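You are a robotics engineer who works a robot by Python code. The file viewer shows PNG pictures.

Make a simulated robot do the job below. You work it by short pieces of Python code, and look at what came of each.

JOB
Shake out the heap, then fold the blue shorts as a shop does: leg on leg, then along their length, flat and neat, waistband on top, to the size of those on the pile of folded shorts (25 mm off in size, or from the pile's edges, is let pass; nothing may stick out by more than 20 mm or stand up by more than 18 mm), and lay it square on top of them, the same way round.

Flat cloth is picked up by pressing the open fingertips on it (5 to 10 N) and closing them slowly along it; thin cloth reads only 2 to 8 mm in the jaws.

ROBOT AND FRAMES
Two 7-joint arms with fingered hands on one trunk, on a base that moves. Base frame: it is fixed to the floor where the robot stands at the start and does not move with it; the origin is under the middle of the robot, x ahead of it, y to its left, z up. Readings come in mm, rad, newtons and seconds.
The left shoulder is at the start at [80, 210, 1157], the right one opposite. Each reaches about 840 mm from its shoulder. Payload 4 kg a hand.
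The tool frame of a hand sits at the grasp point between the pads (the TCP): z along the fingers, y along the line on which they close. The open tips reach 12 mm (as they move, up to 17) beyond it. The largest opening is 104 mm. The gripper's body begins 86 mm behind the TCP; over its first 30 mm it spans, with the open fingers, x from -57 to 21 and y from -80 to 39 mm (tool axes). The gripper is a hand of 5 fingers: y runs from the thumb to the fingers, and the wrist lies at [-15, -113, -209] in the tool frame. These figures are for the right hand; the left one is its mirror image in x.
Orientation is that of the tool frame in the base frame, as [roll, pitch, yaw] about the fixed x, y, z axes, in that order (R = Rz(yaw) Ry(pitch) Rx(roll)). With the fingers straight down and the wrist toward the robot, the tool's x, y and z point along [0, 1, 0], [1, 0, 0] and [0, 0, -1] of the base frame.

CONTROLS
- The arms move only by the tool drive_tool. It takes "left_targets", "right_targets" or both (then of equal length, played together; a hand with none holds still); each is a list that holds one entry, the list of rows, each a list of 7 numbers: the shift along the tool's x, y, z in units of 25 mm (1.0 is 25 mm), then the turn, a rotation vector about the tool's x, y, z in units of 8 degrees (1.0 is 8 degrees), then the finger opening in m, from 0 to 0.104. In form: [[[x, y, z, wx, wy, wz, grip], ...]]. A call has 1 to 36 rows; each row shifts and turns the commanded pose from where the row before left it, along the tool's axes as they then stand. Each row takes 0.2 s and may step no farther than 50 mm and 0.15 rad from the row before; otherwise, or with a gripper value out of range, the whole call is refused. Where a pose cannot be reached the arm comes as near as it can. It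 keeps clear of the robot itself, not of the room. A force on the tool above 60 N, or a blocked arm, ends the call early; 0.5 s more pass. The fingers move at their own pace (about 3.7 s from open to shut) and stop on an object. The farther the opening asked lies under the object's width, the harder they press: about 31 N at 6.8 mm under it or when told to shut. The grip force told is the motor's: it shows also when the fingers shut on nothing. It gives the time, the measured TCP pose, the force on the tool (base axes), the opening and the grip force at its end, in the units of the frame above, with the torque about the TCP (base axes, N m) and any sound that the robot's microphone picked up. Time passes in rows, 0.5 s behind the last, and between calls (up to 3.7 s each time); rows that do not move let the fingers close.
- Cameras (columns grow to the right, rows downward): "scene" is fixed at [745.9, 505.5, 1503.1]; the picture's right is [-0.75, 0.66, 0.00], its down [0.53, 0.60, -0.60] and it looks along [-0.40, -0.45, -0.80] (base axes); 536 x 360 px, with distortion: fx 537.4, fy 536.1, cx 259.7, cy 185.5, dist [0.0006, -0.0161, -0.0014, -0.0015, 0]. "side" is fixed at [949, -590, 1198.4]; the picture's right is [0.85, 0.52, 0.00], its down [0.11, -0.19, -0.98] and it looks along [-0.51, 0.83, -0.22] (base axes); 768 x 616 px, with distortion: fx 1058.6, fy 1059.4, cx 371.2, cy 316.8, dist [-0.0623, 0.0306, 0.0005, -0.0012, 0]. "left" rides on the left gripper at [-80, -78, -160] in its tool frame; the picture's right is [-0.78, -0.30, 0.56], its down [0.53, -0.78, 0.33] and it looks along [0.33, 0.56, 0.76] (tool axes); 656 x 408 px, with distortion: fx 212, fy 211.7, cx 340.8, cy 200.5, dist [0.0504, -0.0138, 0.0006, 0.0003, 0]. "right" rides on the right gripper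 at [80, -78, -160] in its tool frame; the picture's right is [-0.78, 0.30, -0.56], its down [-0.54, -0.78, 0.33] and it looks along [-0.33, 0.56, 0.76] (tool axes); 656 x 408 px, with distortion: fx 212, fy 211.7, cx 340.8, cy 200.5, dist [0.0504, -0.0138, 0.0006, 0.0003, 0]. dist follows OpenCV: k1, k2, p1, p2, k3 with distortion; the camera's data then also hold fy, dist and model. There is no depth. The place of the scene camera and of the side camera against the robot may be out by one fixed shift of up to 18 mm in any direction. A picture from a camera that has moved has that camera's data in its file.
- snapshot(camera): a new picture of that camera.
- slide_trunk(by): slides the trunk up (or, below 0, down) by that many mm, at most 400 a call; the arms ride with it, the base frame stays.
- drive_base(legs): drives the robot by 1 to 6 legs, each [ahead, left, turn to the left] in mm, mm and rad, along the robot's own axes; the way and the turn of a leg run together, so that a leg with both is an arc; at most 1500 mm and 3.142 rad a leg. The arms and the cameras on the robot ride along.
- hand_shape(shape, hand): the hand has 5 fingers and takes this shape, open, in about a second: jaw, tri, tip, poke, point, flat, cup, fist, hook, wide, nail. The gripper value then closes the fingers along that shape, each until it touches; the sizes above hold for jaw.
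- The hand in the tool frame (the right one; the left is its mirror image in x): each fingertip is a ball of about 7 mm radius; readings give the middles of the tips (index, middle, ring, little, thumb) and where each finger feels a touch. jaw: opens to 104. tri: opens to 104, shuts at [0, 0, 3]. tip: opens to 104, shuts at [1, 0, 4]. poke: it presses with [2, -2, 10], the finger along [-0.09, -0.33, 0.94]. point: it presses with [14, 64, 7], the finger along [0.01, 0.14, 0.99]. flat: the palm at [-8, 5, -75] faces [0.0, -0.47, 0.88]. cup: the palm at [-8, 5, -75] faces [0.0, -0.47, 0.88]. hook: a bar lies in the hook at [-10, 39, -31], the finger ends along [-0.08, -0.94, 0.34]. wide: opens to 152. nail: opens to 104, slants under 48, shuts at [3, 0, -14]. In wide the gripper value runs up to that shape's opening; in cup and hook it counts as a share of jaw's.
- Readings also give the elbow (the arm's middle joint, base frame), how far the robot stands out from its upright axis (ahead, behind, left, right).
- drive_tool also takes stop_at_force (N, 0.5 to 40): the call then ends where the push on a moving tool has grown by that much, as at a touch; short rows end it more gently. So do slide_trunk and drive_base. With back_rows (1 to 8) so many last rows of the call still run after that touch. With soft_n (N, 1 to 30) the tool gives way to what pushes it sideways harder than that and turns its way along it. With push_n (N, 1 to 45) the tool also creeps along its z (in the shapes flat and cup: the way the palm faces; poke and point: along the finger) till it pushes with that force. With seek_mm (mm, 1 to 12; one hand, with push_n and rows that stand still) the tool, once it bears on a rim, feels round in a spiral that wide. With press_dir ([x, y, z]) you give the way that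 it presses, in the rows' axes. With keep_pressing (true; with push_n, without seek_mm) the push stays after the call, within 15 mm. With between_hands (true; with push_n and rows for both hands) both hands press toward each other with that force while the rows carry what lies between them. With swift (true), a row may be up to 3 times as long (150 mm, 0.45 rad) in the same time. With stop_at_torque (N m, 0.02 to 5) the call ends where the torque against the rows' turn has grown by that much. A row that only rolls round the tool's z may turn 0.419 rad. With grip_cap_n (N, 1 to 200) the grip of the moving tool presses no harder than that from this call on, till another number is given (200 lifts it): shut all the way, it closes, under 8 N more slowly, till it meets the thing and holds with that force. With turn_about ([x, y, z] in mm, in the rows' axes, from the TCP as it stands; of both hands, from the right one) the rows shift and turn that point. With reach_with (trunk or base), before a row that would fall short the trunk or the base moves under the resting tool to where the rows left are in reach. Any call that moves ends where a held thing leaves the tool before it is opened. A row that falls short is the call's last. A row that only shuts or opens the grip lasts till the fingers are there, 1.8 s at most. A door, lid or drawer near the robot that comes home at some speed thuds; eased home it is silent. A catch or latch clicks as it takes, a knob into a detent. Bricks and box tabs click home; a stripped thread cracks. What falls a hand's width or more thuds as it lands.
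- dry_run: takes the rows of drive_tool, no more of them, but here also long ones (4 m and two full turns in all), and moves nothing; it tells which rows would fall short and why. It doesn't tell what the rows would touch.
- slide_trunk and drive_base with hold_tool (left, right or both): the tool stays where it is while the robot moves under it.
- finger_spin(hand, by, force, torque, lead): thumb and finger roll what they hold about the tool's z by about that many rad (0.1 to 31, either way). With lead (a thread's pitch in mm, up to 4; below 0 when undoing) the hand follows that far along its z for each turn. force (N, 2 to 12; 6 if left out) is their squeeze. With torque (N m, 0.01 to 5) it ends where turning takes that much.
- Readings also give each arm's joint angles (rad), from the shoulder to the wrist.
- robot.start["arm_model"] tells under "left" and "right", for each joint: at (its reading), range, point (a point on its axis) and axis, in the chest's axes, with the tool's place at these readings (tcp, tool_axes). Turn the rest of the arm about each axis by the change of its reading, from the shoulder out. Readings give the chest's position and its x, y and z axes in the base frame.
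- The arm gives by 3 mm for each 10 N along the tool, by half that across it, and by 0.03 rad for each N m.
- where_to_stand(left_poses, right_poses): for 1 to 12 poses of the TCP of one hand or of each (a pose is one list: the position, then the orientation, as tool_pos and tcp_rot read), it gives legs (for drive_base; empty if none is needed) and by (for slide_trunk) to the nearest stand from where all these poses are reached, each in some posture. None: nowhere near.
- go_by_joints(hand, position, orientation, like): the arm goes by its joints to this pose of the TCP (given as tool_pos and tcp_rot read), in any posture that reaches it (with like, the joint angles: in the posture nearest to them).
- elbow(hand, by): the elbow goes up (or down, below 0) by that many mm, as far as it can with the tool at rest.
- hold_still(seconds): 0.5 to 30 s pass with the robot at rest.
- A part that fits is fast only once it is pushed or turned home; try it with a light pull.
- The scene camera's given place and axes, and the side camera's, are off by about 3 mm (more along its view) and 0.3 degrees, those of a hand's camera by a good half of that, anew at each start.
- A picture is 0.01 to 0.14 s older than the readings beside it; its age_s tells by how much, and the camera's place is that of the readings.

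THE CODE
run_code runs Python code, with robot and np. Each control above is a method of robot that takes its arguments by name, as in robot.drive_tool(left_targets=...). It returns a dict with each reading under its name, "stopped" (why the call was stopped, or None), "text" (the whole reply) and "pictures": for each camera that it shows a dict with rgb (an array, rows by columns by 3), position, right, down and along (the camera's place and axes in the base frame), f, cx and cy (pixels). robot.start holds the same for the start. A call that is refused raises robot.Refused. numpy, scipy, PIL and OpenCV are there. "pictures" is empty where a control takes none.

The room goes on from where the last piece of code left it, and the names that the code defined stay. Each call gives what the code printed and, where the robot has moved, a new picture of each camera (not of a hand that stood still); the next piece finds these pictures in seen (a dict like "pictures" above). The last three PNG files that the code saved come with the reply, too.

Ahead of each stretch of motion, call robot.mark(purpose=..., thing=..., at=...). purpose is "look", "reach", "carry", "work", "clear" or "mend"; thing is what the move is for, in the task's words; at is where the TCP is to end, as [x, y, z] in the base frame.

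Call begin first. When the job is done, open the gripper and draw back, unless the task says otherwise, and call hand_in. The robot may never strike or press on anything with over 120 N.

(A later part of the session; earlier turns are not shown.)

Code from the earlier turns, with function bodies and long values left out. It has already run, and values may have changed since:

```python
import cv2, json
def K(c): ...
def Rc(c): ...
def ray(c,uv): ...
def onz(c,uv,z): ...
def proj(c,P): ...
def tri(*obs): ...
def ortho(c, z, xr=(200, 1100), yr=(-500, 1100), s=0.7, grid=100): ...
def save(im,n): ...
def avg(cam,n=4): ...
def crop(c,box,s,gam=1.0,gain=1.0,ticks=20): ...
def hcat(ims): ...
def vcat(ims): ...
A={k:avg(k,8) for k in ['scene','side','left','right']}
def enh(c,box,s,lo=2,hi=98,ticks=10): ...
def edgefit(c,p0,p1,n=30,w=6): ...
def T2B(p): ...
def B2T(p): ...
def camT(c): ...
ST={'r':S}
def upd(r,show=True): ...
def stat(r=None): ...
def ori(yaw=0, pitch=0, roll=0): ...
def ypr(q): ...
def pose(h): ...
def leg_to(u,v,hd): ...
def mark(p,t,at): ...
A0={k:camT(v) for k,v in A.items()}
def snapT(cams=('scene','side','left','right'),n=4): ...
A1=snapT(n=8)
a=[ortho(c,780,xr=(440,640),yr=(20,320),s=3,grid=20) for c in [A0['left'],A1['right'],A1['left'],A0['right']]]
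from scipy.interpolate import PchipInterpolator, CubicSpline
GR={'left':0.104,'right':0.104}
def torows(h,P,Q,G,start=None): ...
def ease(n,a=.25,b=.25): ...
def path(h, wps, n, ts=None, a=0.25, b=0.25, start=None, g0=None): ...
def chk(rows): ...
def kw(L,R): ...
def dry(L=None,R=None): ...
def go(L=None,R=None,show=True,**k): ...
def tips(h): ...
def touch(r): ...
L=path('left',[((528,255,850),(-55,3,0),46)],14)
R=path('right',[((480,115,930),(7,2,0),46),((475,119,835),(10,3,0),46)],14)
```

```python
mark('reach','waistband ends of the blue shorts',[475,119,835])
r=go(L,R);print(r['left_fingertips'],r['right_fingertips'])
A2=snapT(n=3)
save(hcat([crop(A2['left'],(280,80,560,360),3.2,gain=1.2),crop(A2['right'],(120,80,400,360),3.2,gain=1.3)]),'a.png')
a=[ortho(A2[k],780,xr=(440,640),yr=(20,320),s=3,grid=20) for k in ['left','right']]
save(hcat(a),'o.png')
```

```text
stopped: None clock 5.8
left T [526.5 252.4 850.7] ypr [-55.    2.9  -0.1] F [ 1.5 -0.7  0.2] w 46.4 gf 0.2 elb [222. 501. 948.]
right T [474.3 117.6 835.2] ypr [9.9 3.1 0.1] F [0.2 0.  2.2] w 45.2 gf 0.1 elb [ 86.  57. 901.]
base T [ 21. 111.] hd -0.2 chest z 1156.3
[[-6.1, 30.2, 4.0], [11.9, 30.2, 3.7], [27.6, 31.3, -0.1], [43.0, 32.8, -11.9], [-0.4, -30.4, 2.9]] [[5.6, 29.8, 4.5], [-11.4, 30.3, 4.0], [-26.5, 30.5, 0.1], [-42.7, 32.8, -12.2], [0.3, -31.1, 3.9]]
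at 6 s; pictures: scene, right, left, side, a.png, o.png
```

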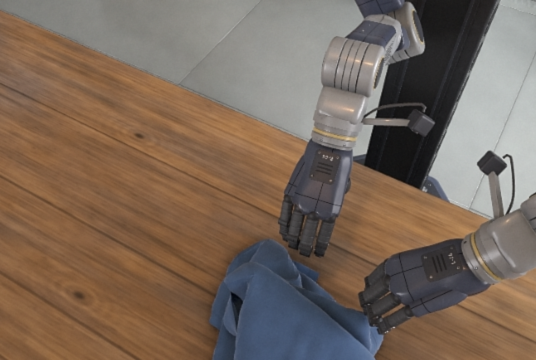

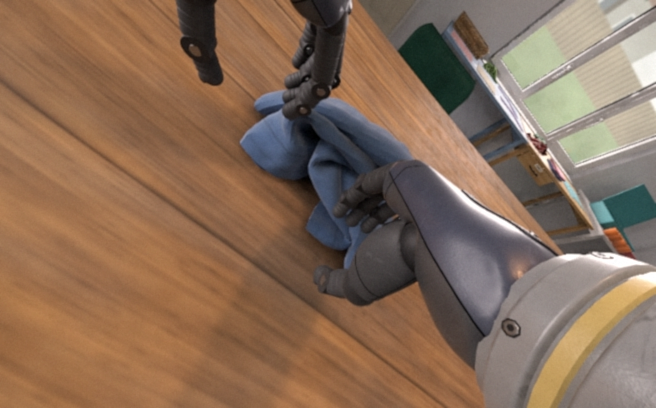

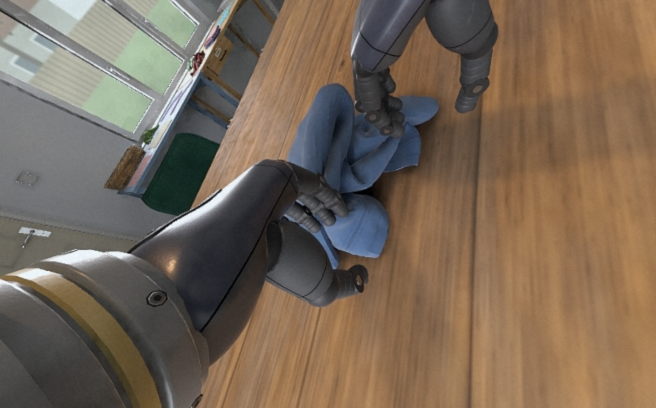

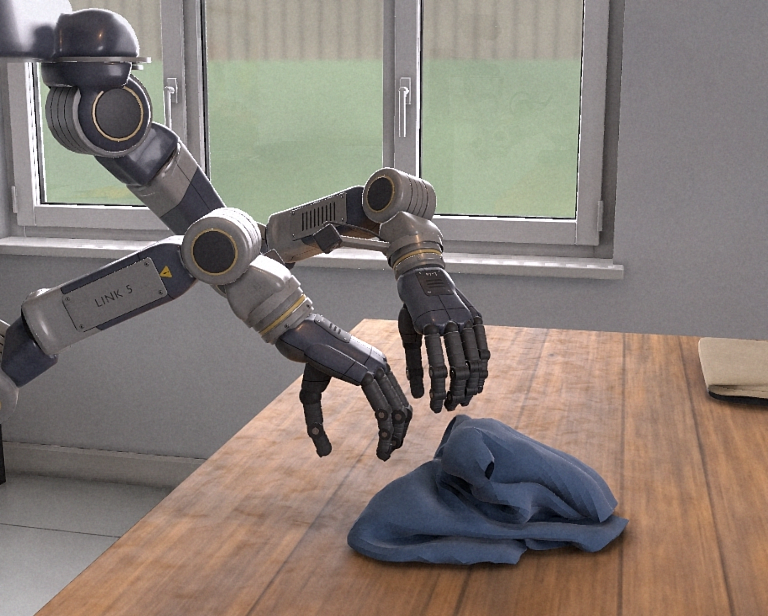

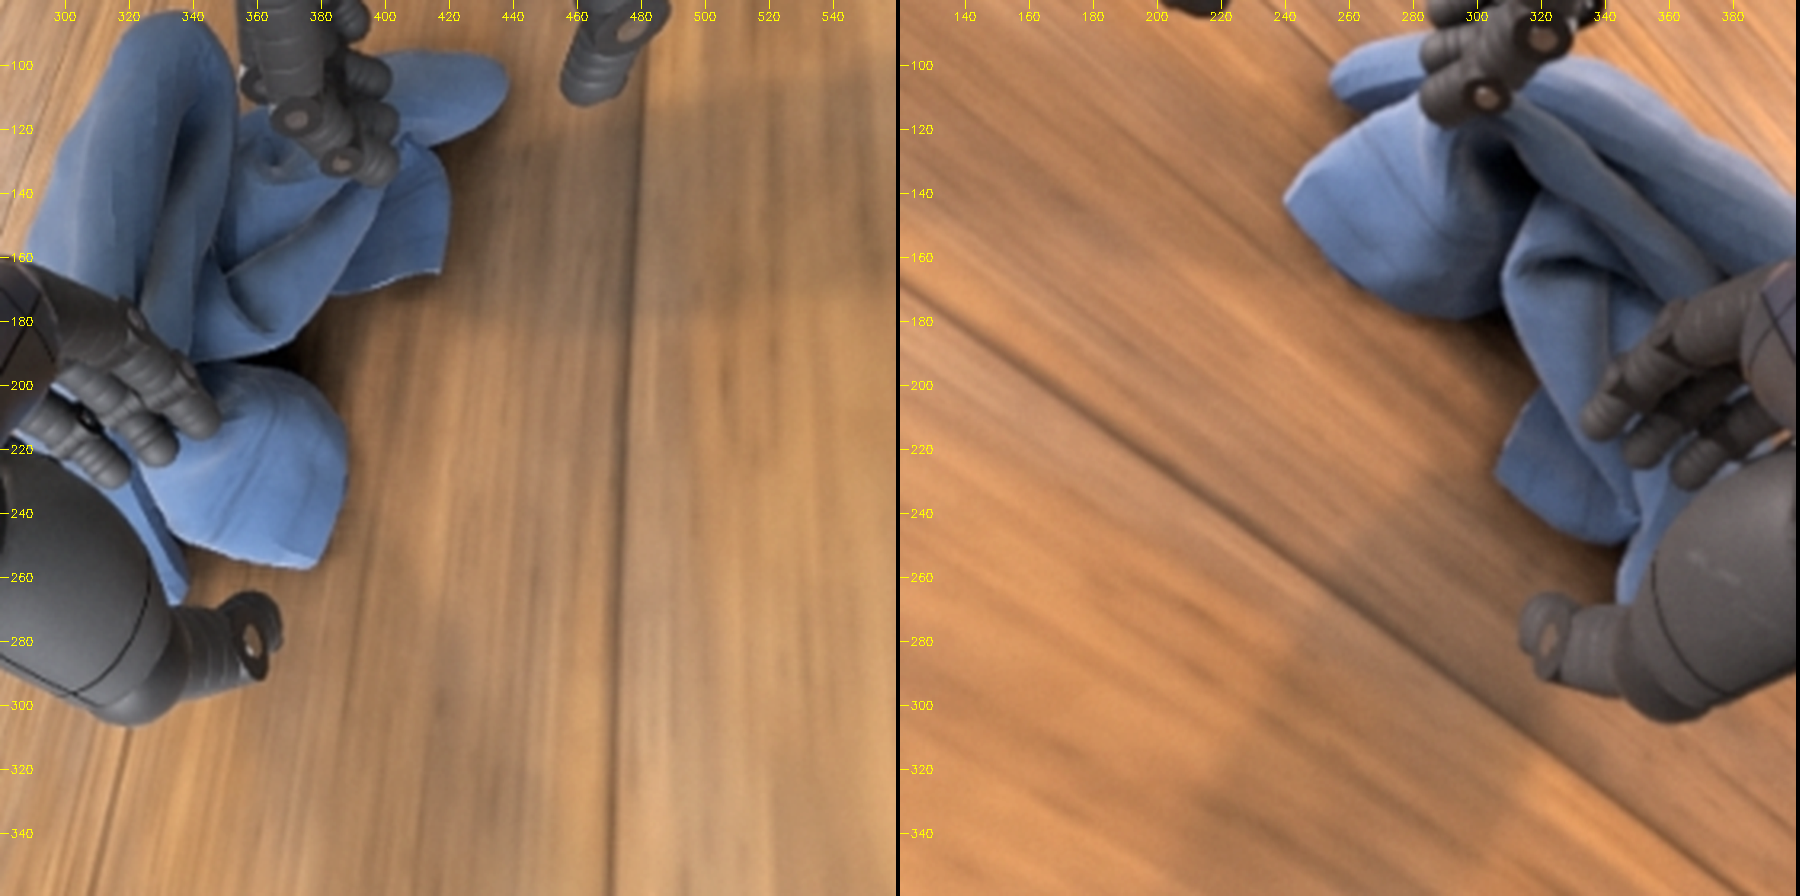

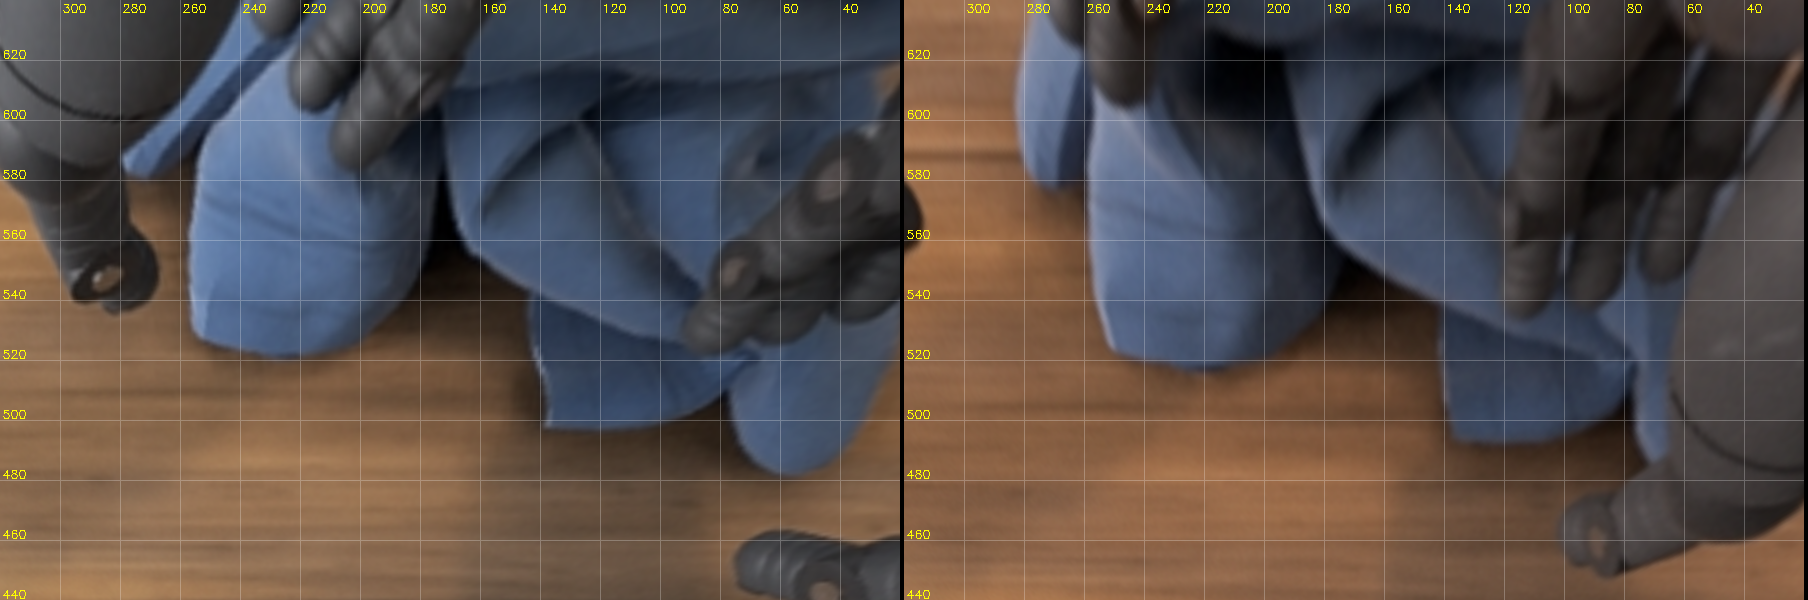

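```python
print('A',tri((A2['left'],(379,256)),(A2['right'],(239.5,142))))
print('B',tri((A2['left'],(417,165)),(A2['right'],(306,228))))
print('B',tri((A0['left'],(515,202)),(A0['right'],(89,245)),(A2['left'],(417,165)),(A2['right'],(306,228))))
print('overhang',tri((A2['left'],(369,187)),(A2['right'],(309,167))))
print('overhang r',tri((A2['left'],(406,122)),(A2['right'],(350,240))))
print('knot',tri((A0['left'],(245,388)),(A1['left'],(409,311))))
print('knot2',tri((A0['scene'],(138,135)),(A1['right'],(397,394))))
print(tips('left').round(),tips('right').round())
save(hcat([crop(A2['left'],(310,180,400,270),9,gain=1.2,ticks=10),crop(A2['left'],(360,100,450,190),9,gain=1.5,ticks=10)]),'a.png')
```

```text
A (array([529.6, 253. , 773. ]), [0.5, 0.5])
B (array([500.8, 132.9, 769.8]), [0.7, 0.7])
B (array([499.8, 135.3, 776.6]), [3.2, 3.7, 1.2, 3.2])
overhang (array([540.8, 178.7, 807.9]), [0.3, 0.3])
overhang r (array([510.9,  86.8, 798.2]), [1.8, 1.8])
knot (array([ 436.7,  509.4, 1019.5]), [79.1, 79.1])
knot2 (array([ 405.8, -280.5,  759.6]), [3.7, 3.7])
[[539. 224. 848.]
 [554. 234. 849.]
 [567. 243. 852.]
 [580. 251. 864.]
 [509. 277. 846.]] [[503. 128. 832.]
 [506. 112. 833.]
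 [509.  97. 837.]
 [513.  81. 849.]
 [444. 113. 830.]]
at 6 s; pictures: a.png
```

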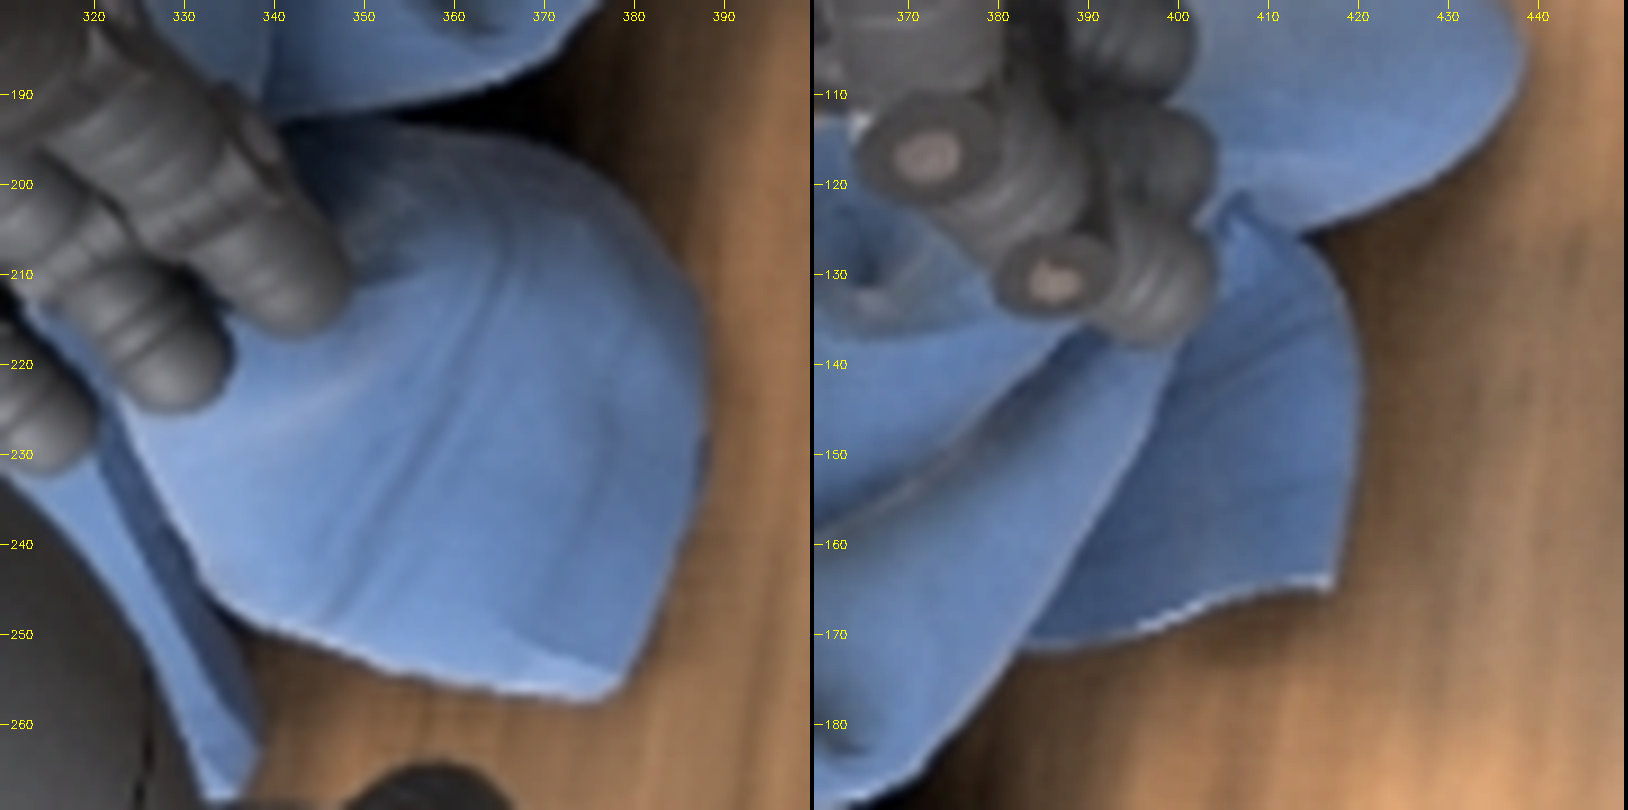

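```python
L=path('left',[((540,238,815),(-55,2,0),46),((540,238,794),(-55,2,0),46)],9)
R=path('right',[((480,119,799),(8,2,0),46),((507,118,792),(8,2,0),46)],9)
mark('reach','waistband ends of the blue shorts',[507,118,781])
r=go(L,R);touch(r)
Z=lambda g,n:[[0,0,0,0,0,0,g]]*n
r=go(Z(.046,7),Z(.046,7),push_n=7);print(r['text'])
print(tips('left').round(),tips('right').round())
```

```text
stopped: None clock 8.1
left T [540.4 238.8 794.6] ypr [-55.    2.1   0.1] F [ 0.5 -1.7  1.1] w 46.4 gf 0.1 elb [222. 482. 933.]
right T [506.6 117.8 792.4] ypr [8.2 1.9 0.1] F [-0.3 -0.1  1. ] w 45.2 gf 0.2 elb [105.  59. 902.]
base T [ 21. 111.] hd -0.2 chest z 1156.3
[]
stopped: None clock 10.0
left T [540.2 238.4 785.3] ypr [-55.    2.2   0.1] F [ 1.8 -1.2  1.4] w 46.4 gf 0.1 elb [219. 479. 929.]
right T [506.7 118.  783.4] ypr [8.2 1.9 0.1] F [-1.9 -0.6  1.8] w 45.2 gf 0.1 elb [103.  55. 899.]
base T [ 21. 112.] hd -0.2 chest z 1156.4
clock: 10.0
left_tool_pos: [439.1, 394.8, 785.3]
left_tcp_rot: [3.103, -0.002, 0.927]
left_force: [2.1, -0.6, 1.4]
left_mean force: [1.53, -0.35, 1.32]
left_ft_torque: [0.32, 0.11, 0.08]
left_gripper_width: 46.4
left_gripper_force: 0.1
left_shape: jaw
left_fingertips: [[-6.1, 30.2, 4.0], [11.9, 30.2, 3.7], [27.0, 30.2, 0.5], [41.2, 33.0, -11.6], [-0.4, -30.4, 2.9]]
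left_joint angles: [0.853, 0.733, -1.25, 1.497, 1.054, -1.138, -0.583]
left_elbow: [59.0, 523.0, 929.0]
right_tool_pos: [444.7, 270.0, 783.4]
right_tcp_rot: [3.108, -0.002, 2.03]
right_force: [-1.6, -1.2, 1.8]
right_mean force: [-0.05, -0.65, 2.15]
right_ft_torque: [-0.05, -0.25, 0.02]
right_gripper_width: 45.2
right_gripper_force: 0.1
right_shape: jaw
right_fingertips: [[5.6, 29.8, 4.5], [-11.4, 30.3, 4.0], [-27.8, 30.9, 0.0], [-42.1, 33.2, -12.8], [0.3, -31.1, 3.9]]
right_joint angles: [-1.454, 0.564, 1.22, 1.646, -0.543, -1.138, 0.0]
right_elbow: [81.0, 84.0, 899.0]
left joints allow a turn about the tool's z of: [2.443, -2.269]
right joints allow a turn about the tool's z of: [2.793, -3.491]
trunk travel left (down, up): [-532.0, 308.0]
robot x, y, heading: [-14.6, 112.6, 0.313]
stands out: [590.0, 270.0, 450.0, 290.0]
chest position: [-10.1, 113.1, 1156.4]
chest axes: [[0.951, 0.3092, -0.0018], [-0.3092, 0.951, -0.0011], [0.0014, 0.0016, 1.0]]
[[553. 210. 782.]
 [567. 220. 783.]
 [580. 229. 786.]
 [593. 235. 798.]
 [523. 263. 781.]] [[536. 128. 780.]
 [538. 111. 780.]
 [541.  95. 784.]
 [545.  81. 797.]
 [476. 114. 778.]]
at 10 s; pictures: scene, right, left, side
```

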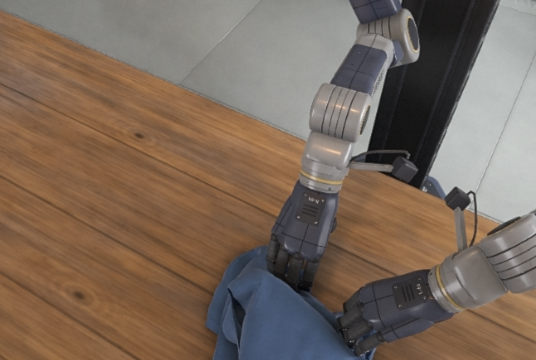

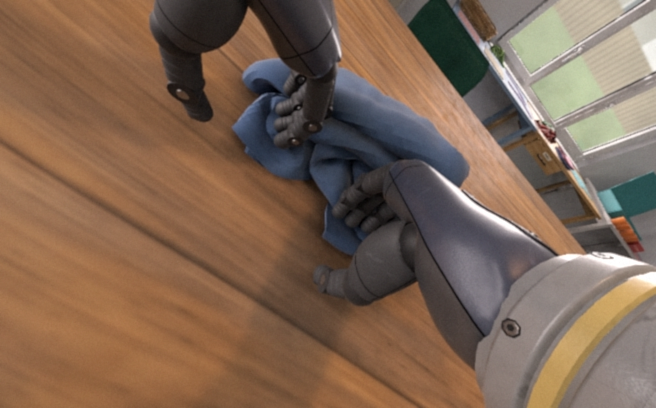

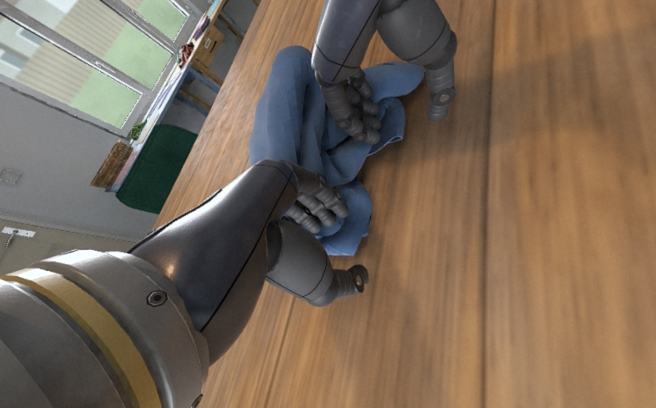

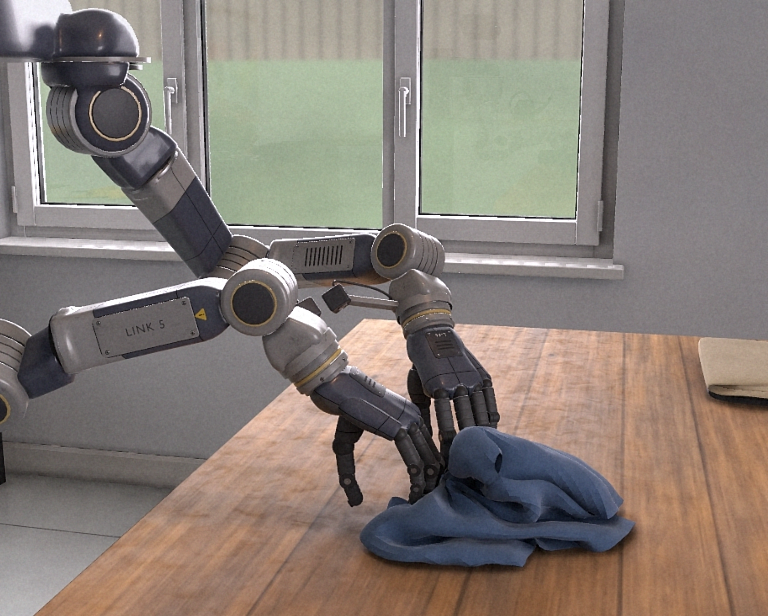

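```python
A3=snapT(n=4)
save(hcat([crop(A3['left'],(300,60,460,290),4,gain=1.4),crop(A3['right'],(220,70,420,300),4,gain=1.5)]),'a.png')
save(crop(A3['side'],(320,400,520,580),5,gain=1.6),'b.png')
```

```text
at 14 s; pictures: a.png, b.png
```

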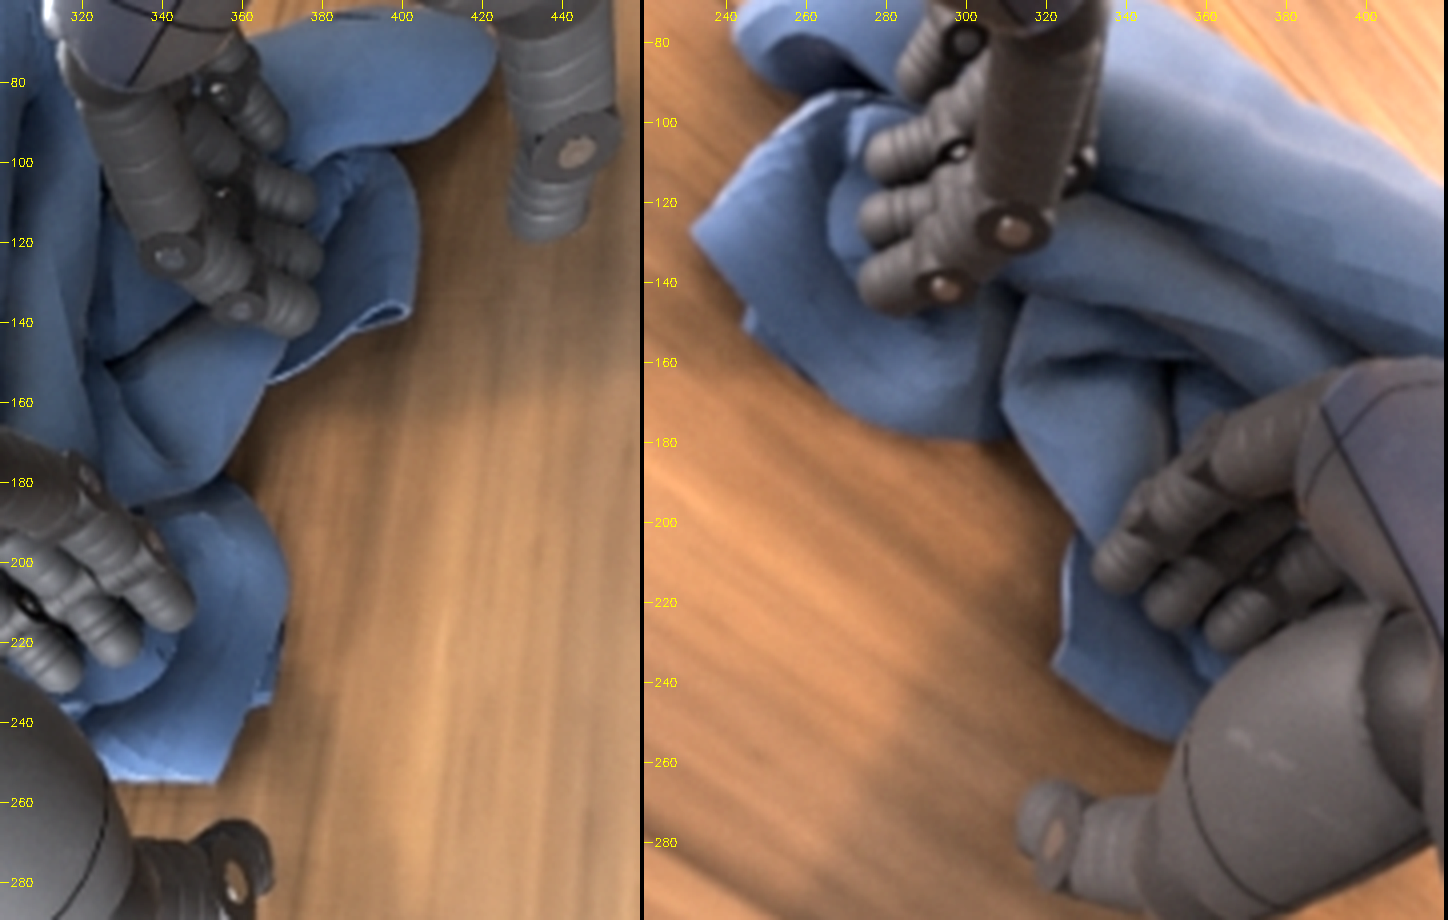

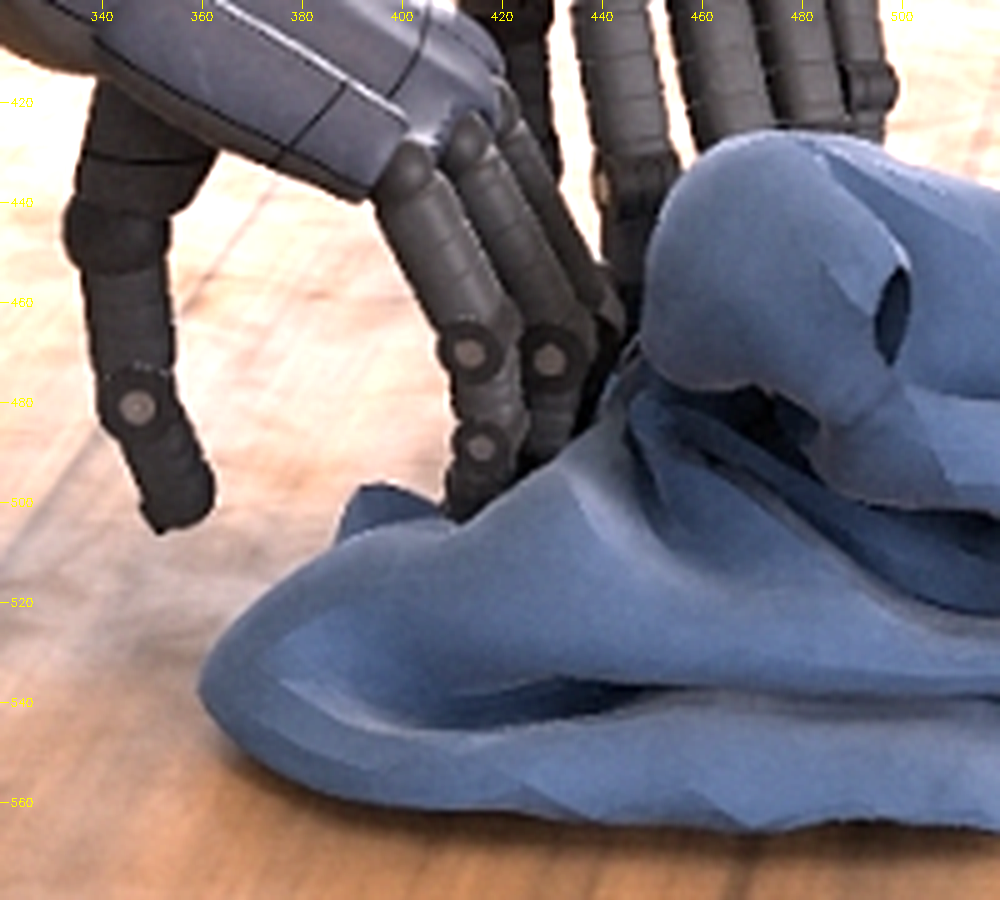

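```python
print('A',tri((A3['left'],(354,255)),(A3['right'],(232,127))))
print('B',tri((A3['left'],(402,138)),(A3['right'],(322,235))))
print('B waist/overhang',tri((A3['left'],(366,155)),(A3['right'],(327,203))))
print('overhang l',tri((A3['left'],(355,177)),(A3['right'],(309,168))))
print('idx',tri((A3['left'],(372,137)),(A3['right'],(339,211))))
# table height by photo-consistency of the wood between the two hand cameras
def ncc(a,b):
    a=cv2.GaussianBlur(a,(0,0),1)-cv2.GaussianBlur(a,(0,0),8);b=cv2.GaussianBlur(b,(0,0),1)-cv2.GaussianBlur(b,(0,0),8);return (a*b).sum()/np.sqrt((a*a).sum()*(b*b).sum())
for nm,c1,c2,xr,yr in [('A3l-A1r',A3['left'],A1['right'],(330,460),(150,260)),('A3r-A1r',A3['right'],A1['right'],(330,460),(150,260)),('A3l-A0l',A3['left'],A0['left'],(340,460),(150,260)),('A3r-scene',A3['right'],A0['scene'],(330,460),(150,260))]:
    sc=[ncc(*[ortho(c,z,xr,yr,s=1,grid=0).astype(np.float32).mean(2) for c in (c1,c2)]) for z in range(745,785)]
    print(nm,745+int(np.argmax(sc)),max(sc))
save(hcat([crop(A3['left'],(335,85,415,185),9,gain=1.7,ticks=10),crop(A3['right'],(300,165,390,265),9,gain=2,ticks=10)]),'a.png')
```

```text
A (array([535.5, 248.7, 773. ]), [0.1, 0.1])
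B (array([506.2, 129.8, 774.7]), [0.3, 0.3])
B waist/overhang (array([546.2, 139.3, 767.7]), [2.7, 2.7])
overhang l (array([539.8, 178.2, 793. ]), [0.8, 0.8])
idx (array([533.5, 129.8, 784.7]), [1.1, 1.1])
A3l-A1r 777 0.20499909
A3r-A1r 761 0.2851348
A3l-A0l 756 0.3038683
A3r-scene 769 0.28755343
at 14 s; pictures: a.png
```

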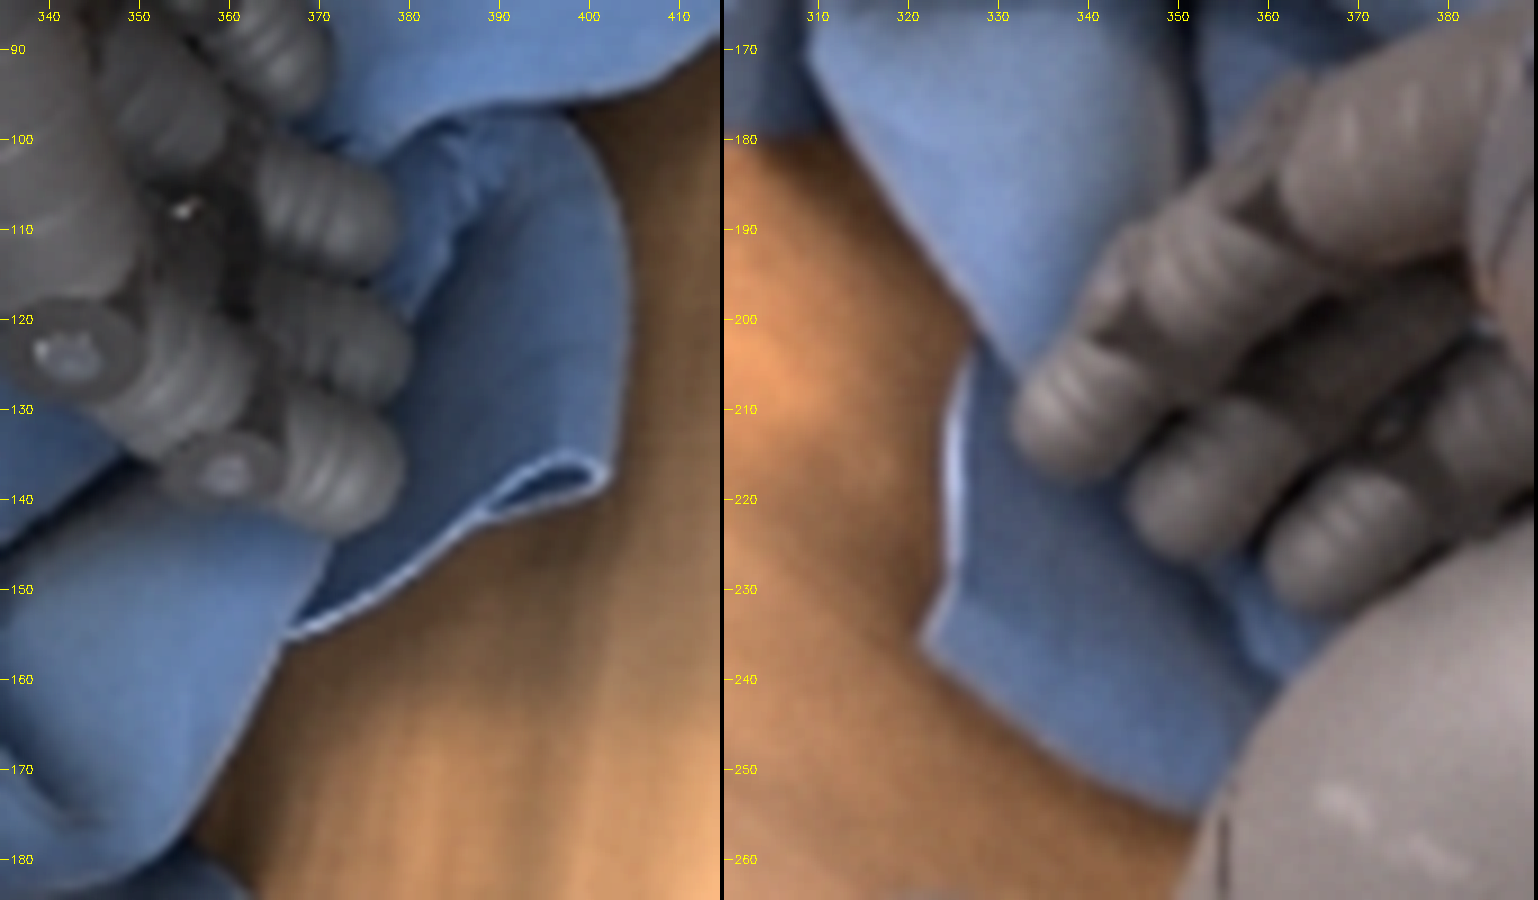

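```python
mark('reach','left waistband end of the blue shorts',[540,238,777])
dn=[[0,0,3/25,0,0,0,.046]]*2
r=go(dn+Z(.046,7),None,push_n=8);print(r.get('left_mean force'),tips('left').round(1));touch(r)
```

```text
stopped: None clock 16.2
left T [540.9 237.9 777.2] ypr [-54.9   2.6   0.4] F [ 0.7 -0.   7.4] w 46.8 gf 0.0 elb [215. 477. 926.]
right T [506.6 117.9 783.6] ypr [8.2 1.9 0.1] F [-1.9 -0.6  1.6] w 45.2 gf 0.1 elb [103.  55. 899.]
base T [ 21. 112.] hd -0.2 chest z 1156.4
[0.39, -0.06, 6.65] [[553.4 209.6 774.5]
 [568.1 220.  775. ]
 [581.5 229.1 778.8]
 [593.2 235.  790.6]
 [523.3 262.5 772.9]]
[]
at 16 s; pictures: scene, left, side
```

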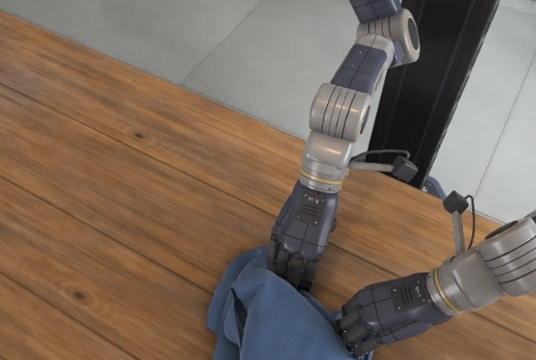

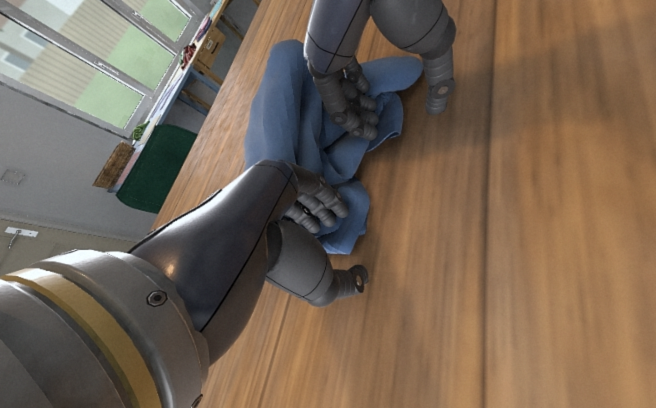

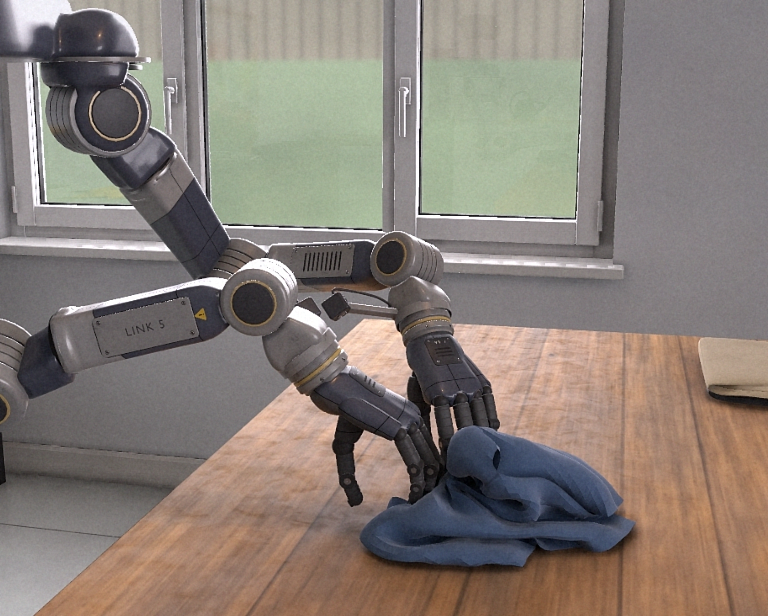

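```python
def closing(w0,step=5,end=5):
    ws=list(np.arange(w0-step,13,-step));return [[0,0,0,0,0,0,float(w)/1000] for w in ws]+Z(0.0,end)
r=go(closing(46),None,push_n=8);print(r['text'].split('right_tool_pos')[0])
mark('mend','right waistband end of the blue shorts',[484,117,790])
r=go(None,path('right',[((497,117,792),(5,2,0)),((483,117,788),(2,2,0))],4))
A4=snapT(('left','right'),n=3)
save(hcat([crop(A4['left'],(300,60,460,290),4,gain=1.4),crop(A4['right'],(220,70,420,300),4,gain=1.5)]),'a.png')
```

```text
stopped: stopped in row 7 (left hand): the held thing left the tool; the commanded pose is now the measured one clock 19.7
left T [541.5 237.  777.1] ypr [-55.1   2.8   0.4] F [ 1.4 -2.1  3.9] w 5.5 gf 0.1 elb [216. 475. 925.]
right T [506.7 117.9 783.6] ypr [8.2 1.9 0.1] F [-1.8 -0.6  1.5] w 45.2 gf 0.0 elb [103.  55. 899.]
base T [ 21. 112.] hd -0.2 chest z 1156.3
clock: 19.7
left_tool_pos: [440.7, 393.9, 777.1]
left_tcp_rot: [3.093, -0.007, 0.927]
left_force: [2.0, -1.6, 3.9]
left_mean force: [2.6, -1.09, 6.89]
left_ft_torque: [0.24, 0.1, 0.15]
left_gripper_width: 5.5
left_gripper_force: 0.1
left_shape: jaw
left_fingertips: [[-5.5, 10.8, 4.2], [11.3, 13.3, 3.4], [26.9, 9.0, 1.3], [43.0, 10.0, -12.4], [-0.3, -6.9, 3.1]]
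left_joint angles: [0.855, 0.712, -1.253, 1.482, 1.049, -1.115, -0.611]
left_elbow: [57.0, 519.0, 925.0]

stopped: None clock 21.2
left T [541.4 236.9 776.7] ypr [-55.1   2.7   0.3] F [ 1.  -0.3  3.7] w 0.0 gf 31.5 elb [216. 475. 925.]
right T [483.1 116.7 788.1] ypr [1.9 2.  0. ] F [0.7 0.1 1.1] w 45.2 gf 0.1 elb [ 81.  46. 895.]
base T [ 21. 112.] hd -0.2 chest z 1156.3
at 21 s; pictures: scene, right, left, side, a.png
```

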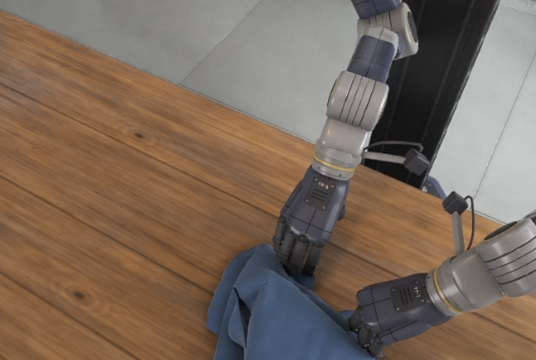

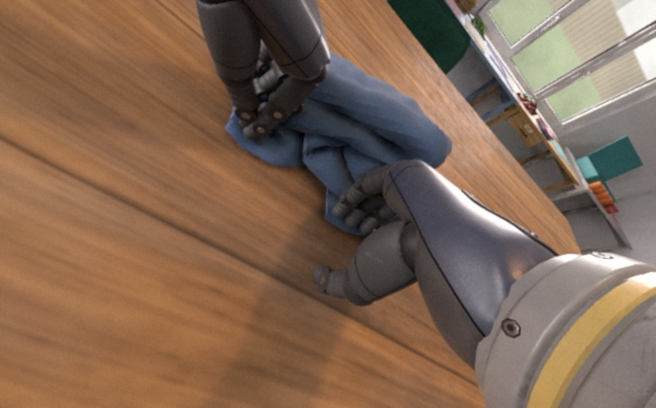

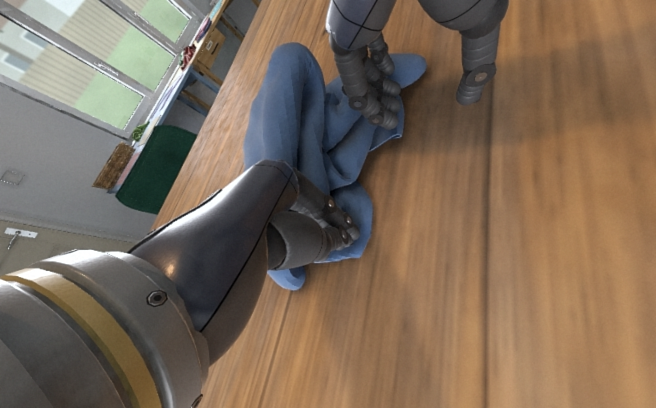

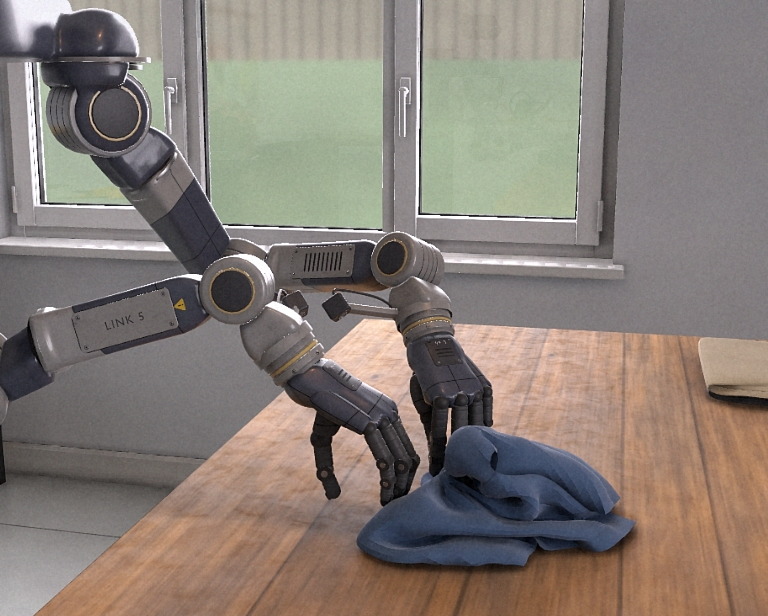

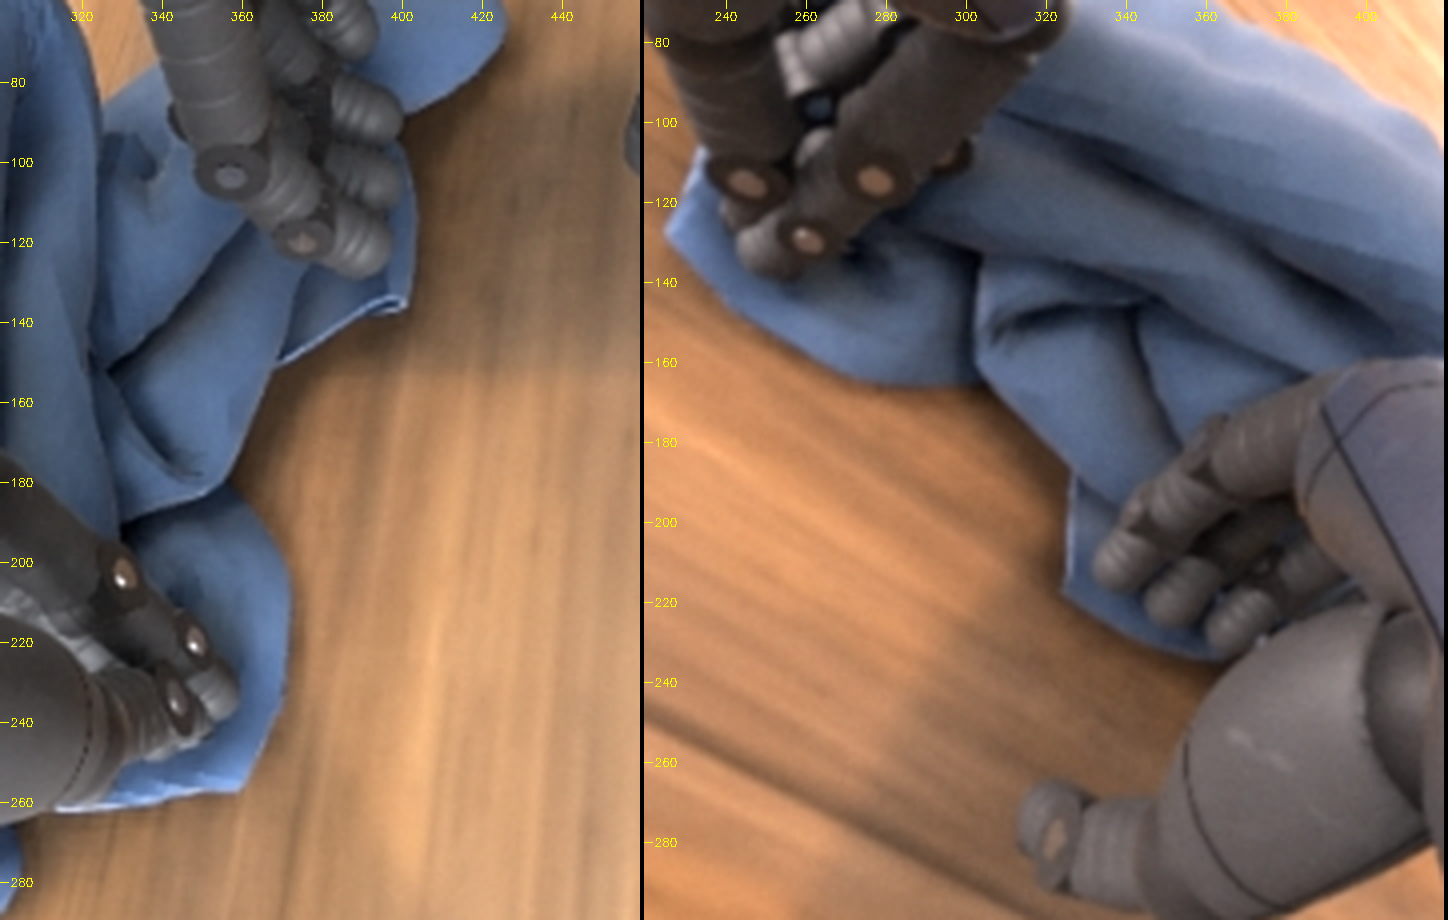

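```python
print([k for k in r.keys()])
A4=snapT(n=4)
print('A',tri((A4['left'],(360,258)),(A4['right'],(225,127))))
print('B',tri((A4['left'],(401,137)),(A4['right'],(324,218))))
print('overhang l',tri((A4['left'],(355,182)),(A4['right'],(303,158))))
print(tips('left').round(1),tips('right').round(1))
a=[ortho(A4[k],767,xr=(460,660),yr=(30,330),s=3,grid=20) for k in ['left','right']]
save(hcat(a),'o.png')
save(hcat([crop(A4['right'],(205,30,385,240),5,gain=1.8,gam=.9),crop(A4['left'],(255,130,395,300),6,gain=1.5)]),'a.png')
```

```text
['stopped', 'text', 'clock', 'left_tool_pos', 'left_tcp_rot', 'left_force', 'left_ft_torque', 'left_gripper_width', 'left_gripper_force', 'left_shape', 'left_fingertips', 'left_joint angles', 'left_elbow', 'right_tool_pos', 'right_tcp_rot', 'right_force', 'right_ft_torque', 'right_gripper_width', 'right_gripper_force', 'right_shape', 'right_fingertips', 'right_joint angles', 'right_elbow', "right joints allow a turn about the tool's z of", 'trunk travel left (down, up)', 'robot x, y, heading', 'stands out', 'chest position', 'chest axes', 'pictures']
A (array([527.5, 249.5, 769.1]), [0.2, 0.2])
B (array([507.6, 129.1, 768.1]), [1.0, 1.0])
overhang l (array([542.8, 180.6, 780.7]), [0.5, 0.5])
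[[538.2 228.7 772.7]
 [551.3 240.3 774.3]
 [564.  252.4 777.9]
 [576.7 259.2 789.2]
 [544.4 234.  774.6]] [[512.8 123.3 784.6]
 [513.9 106.3 785.2]
 [513.9  90.5 789.1]
 [517.2  75.7 802. ]
 [452.2 116.  783.1]]
at 21 s; pictures: o.png, a.png
```

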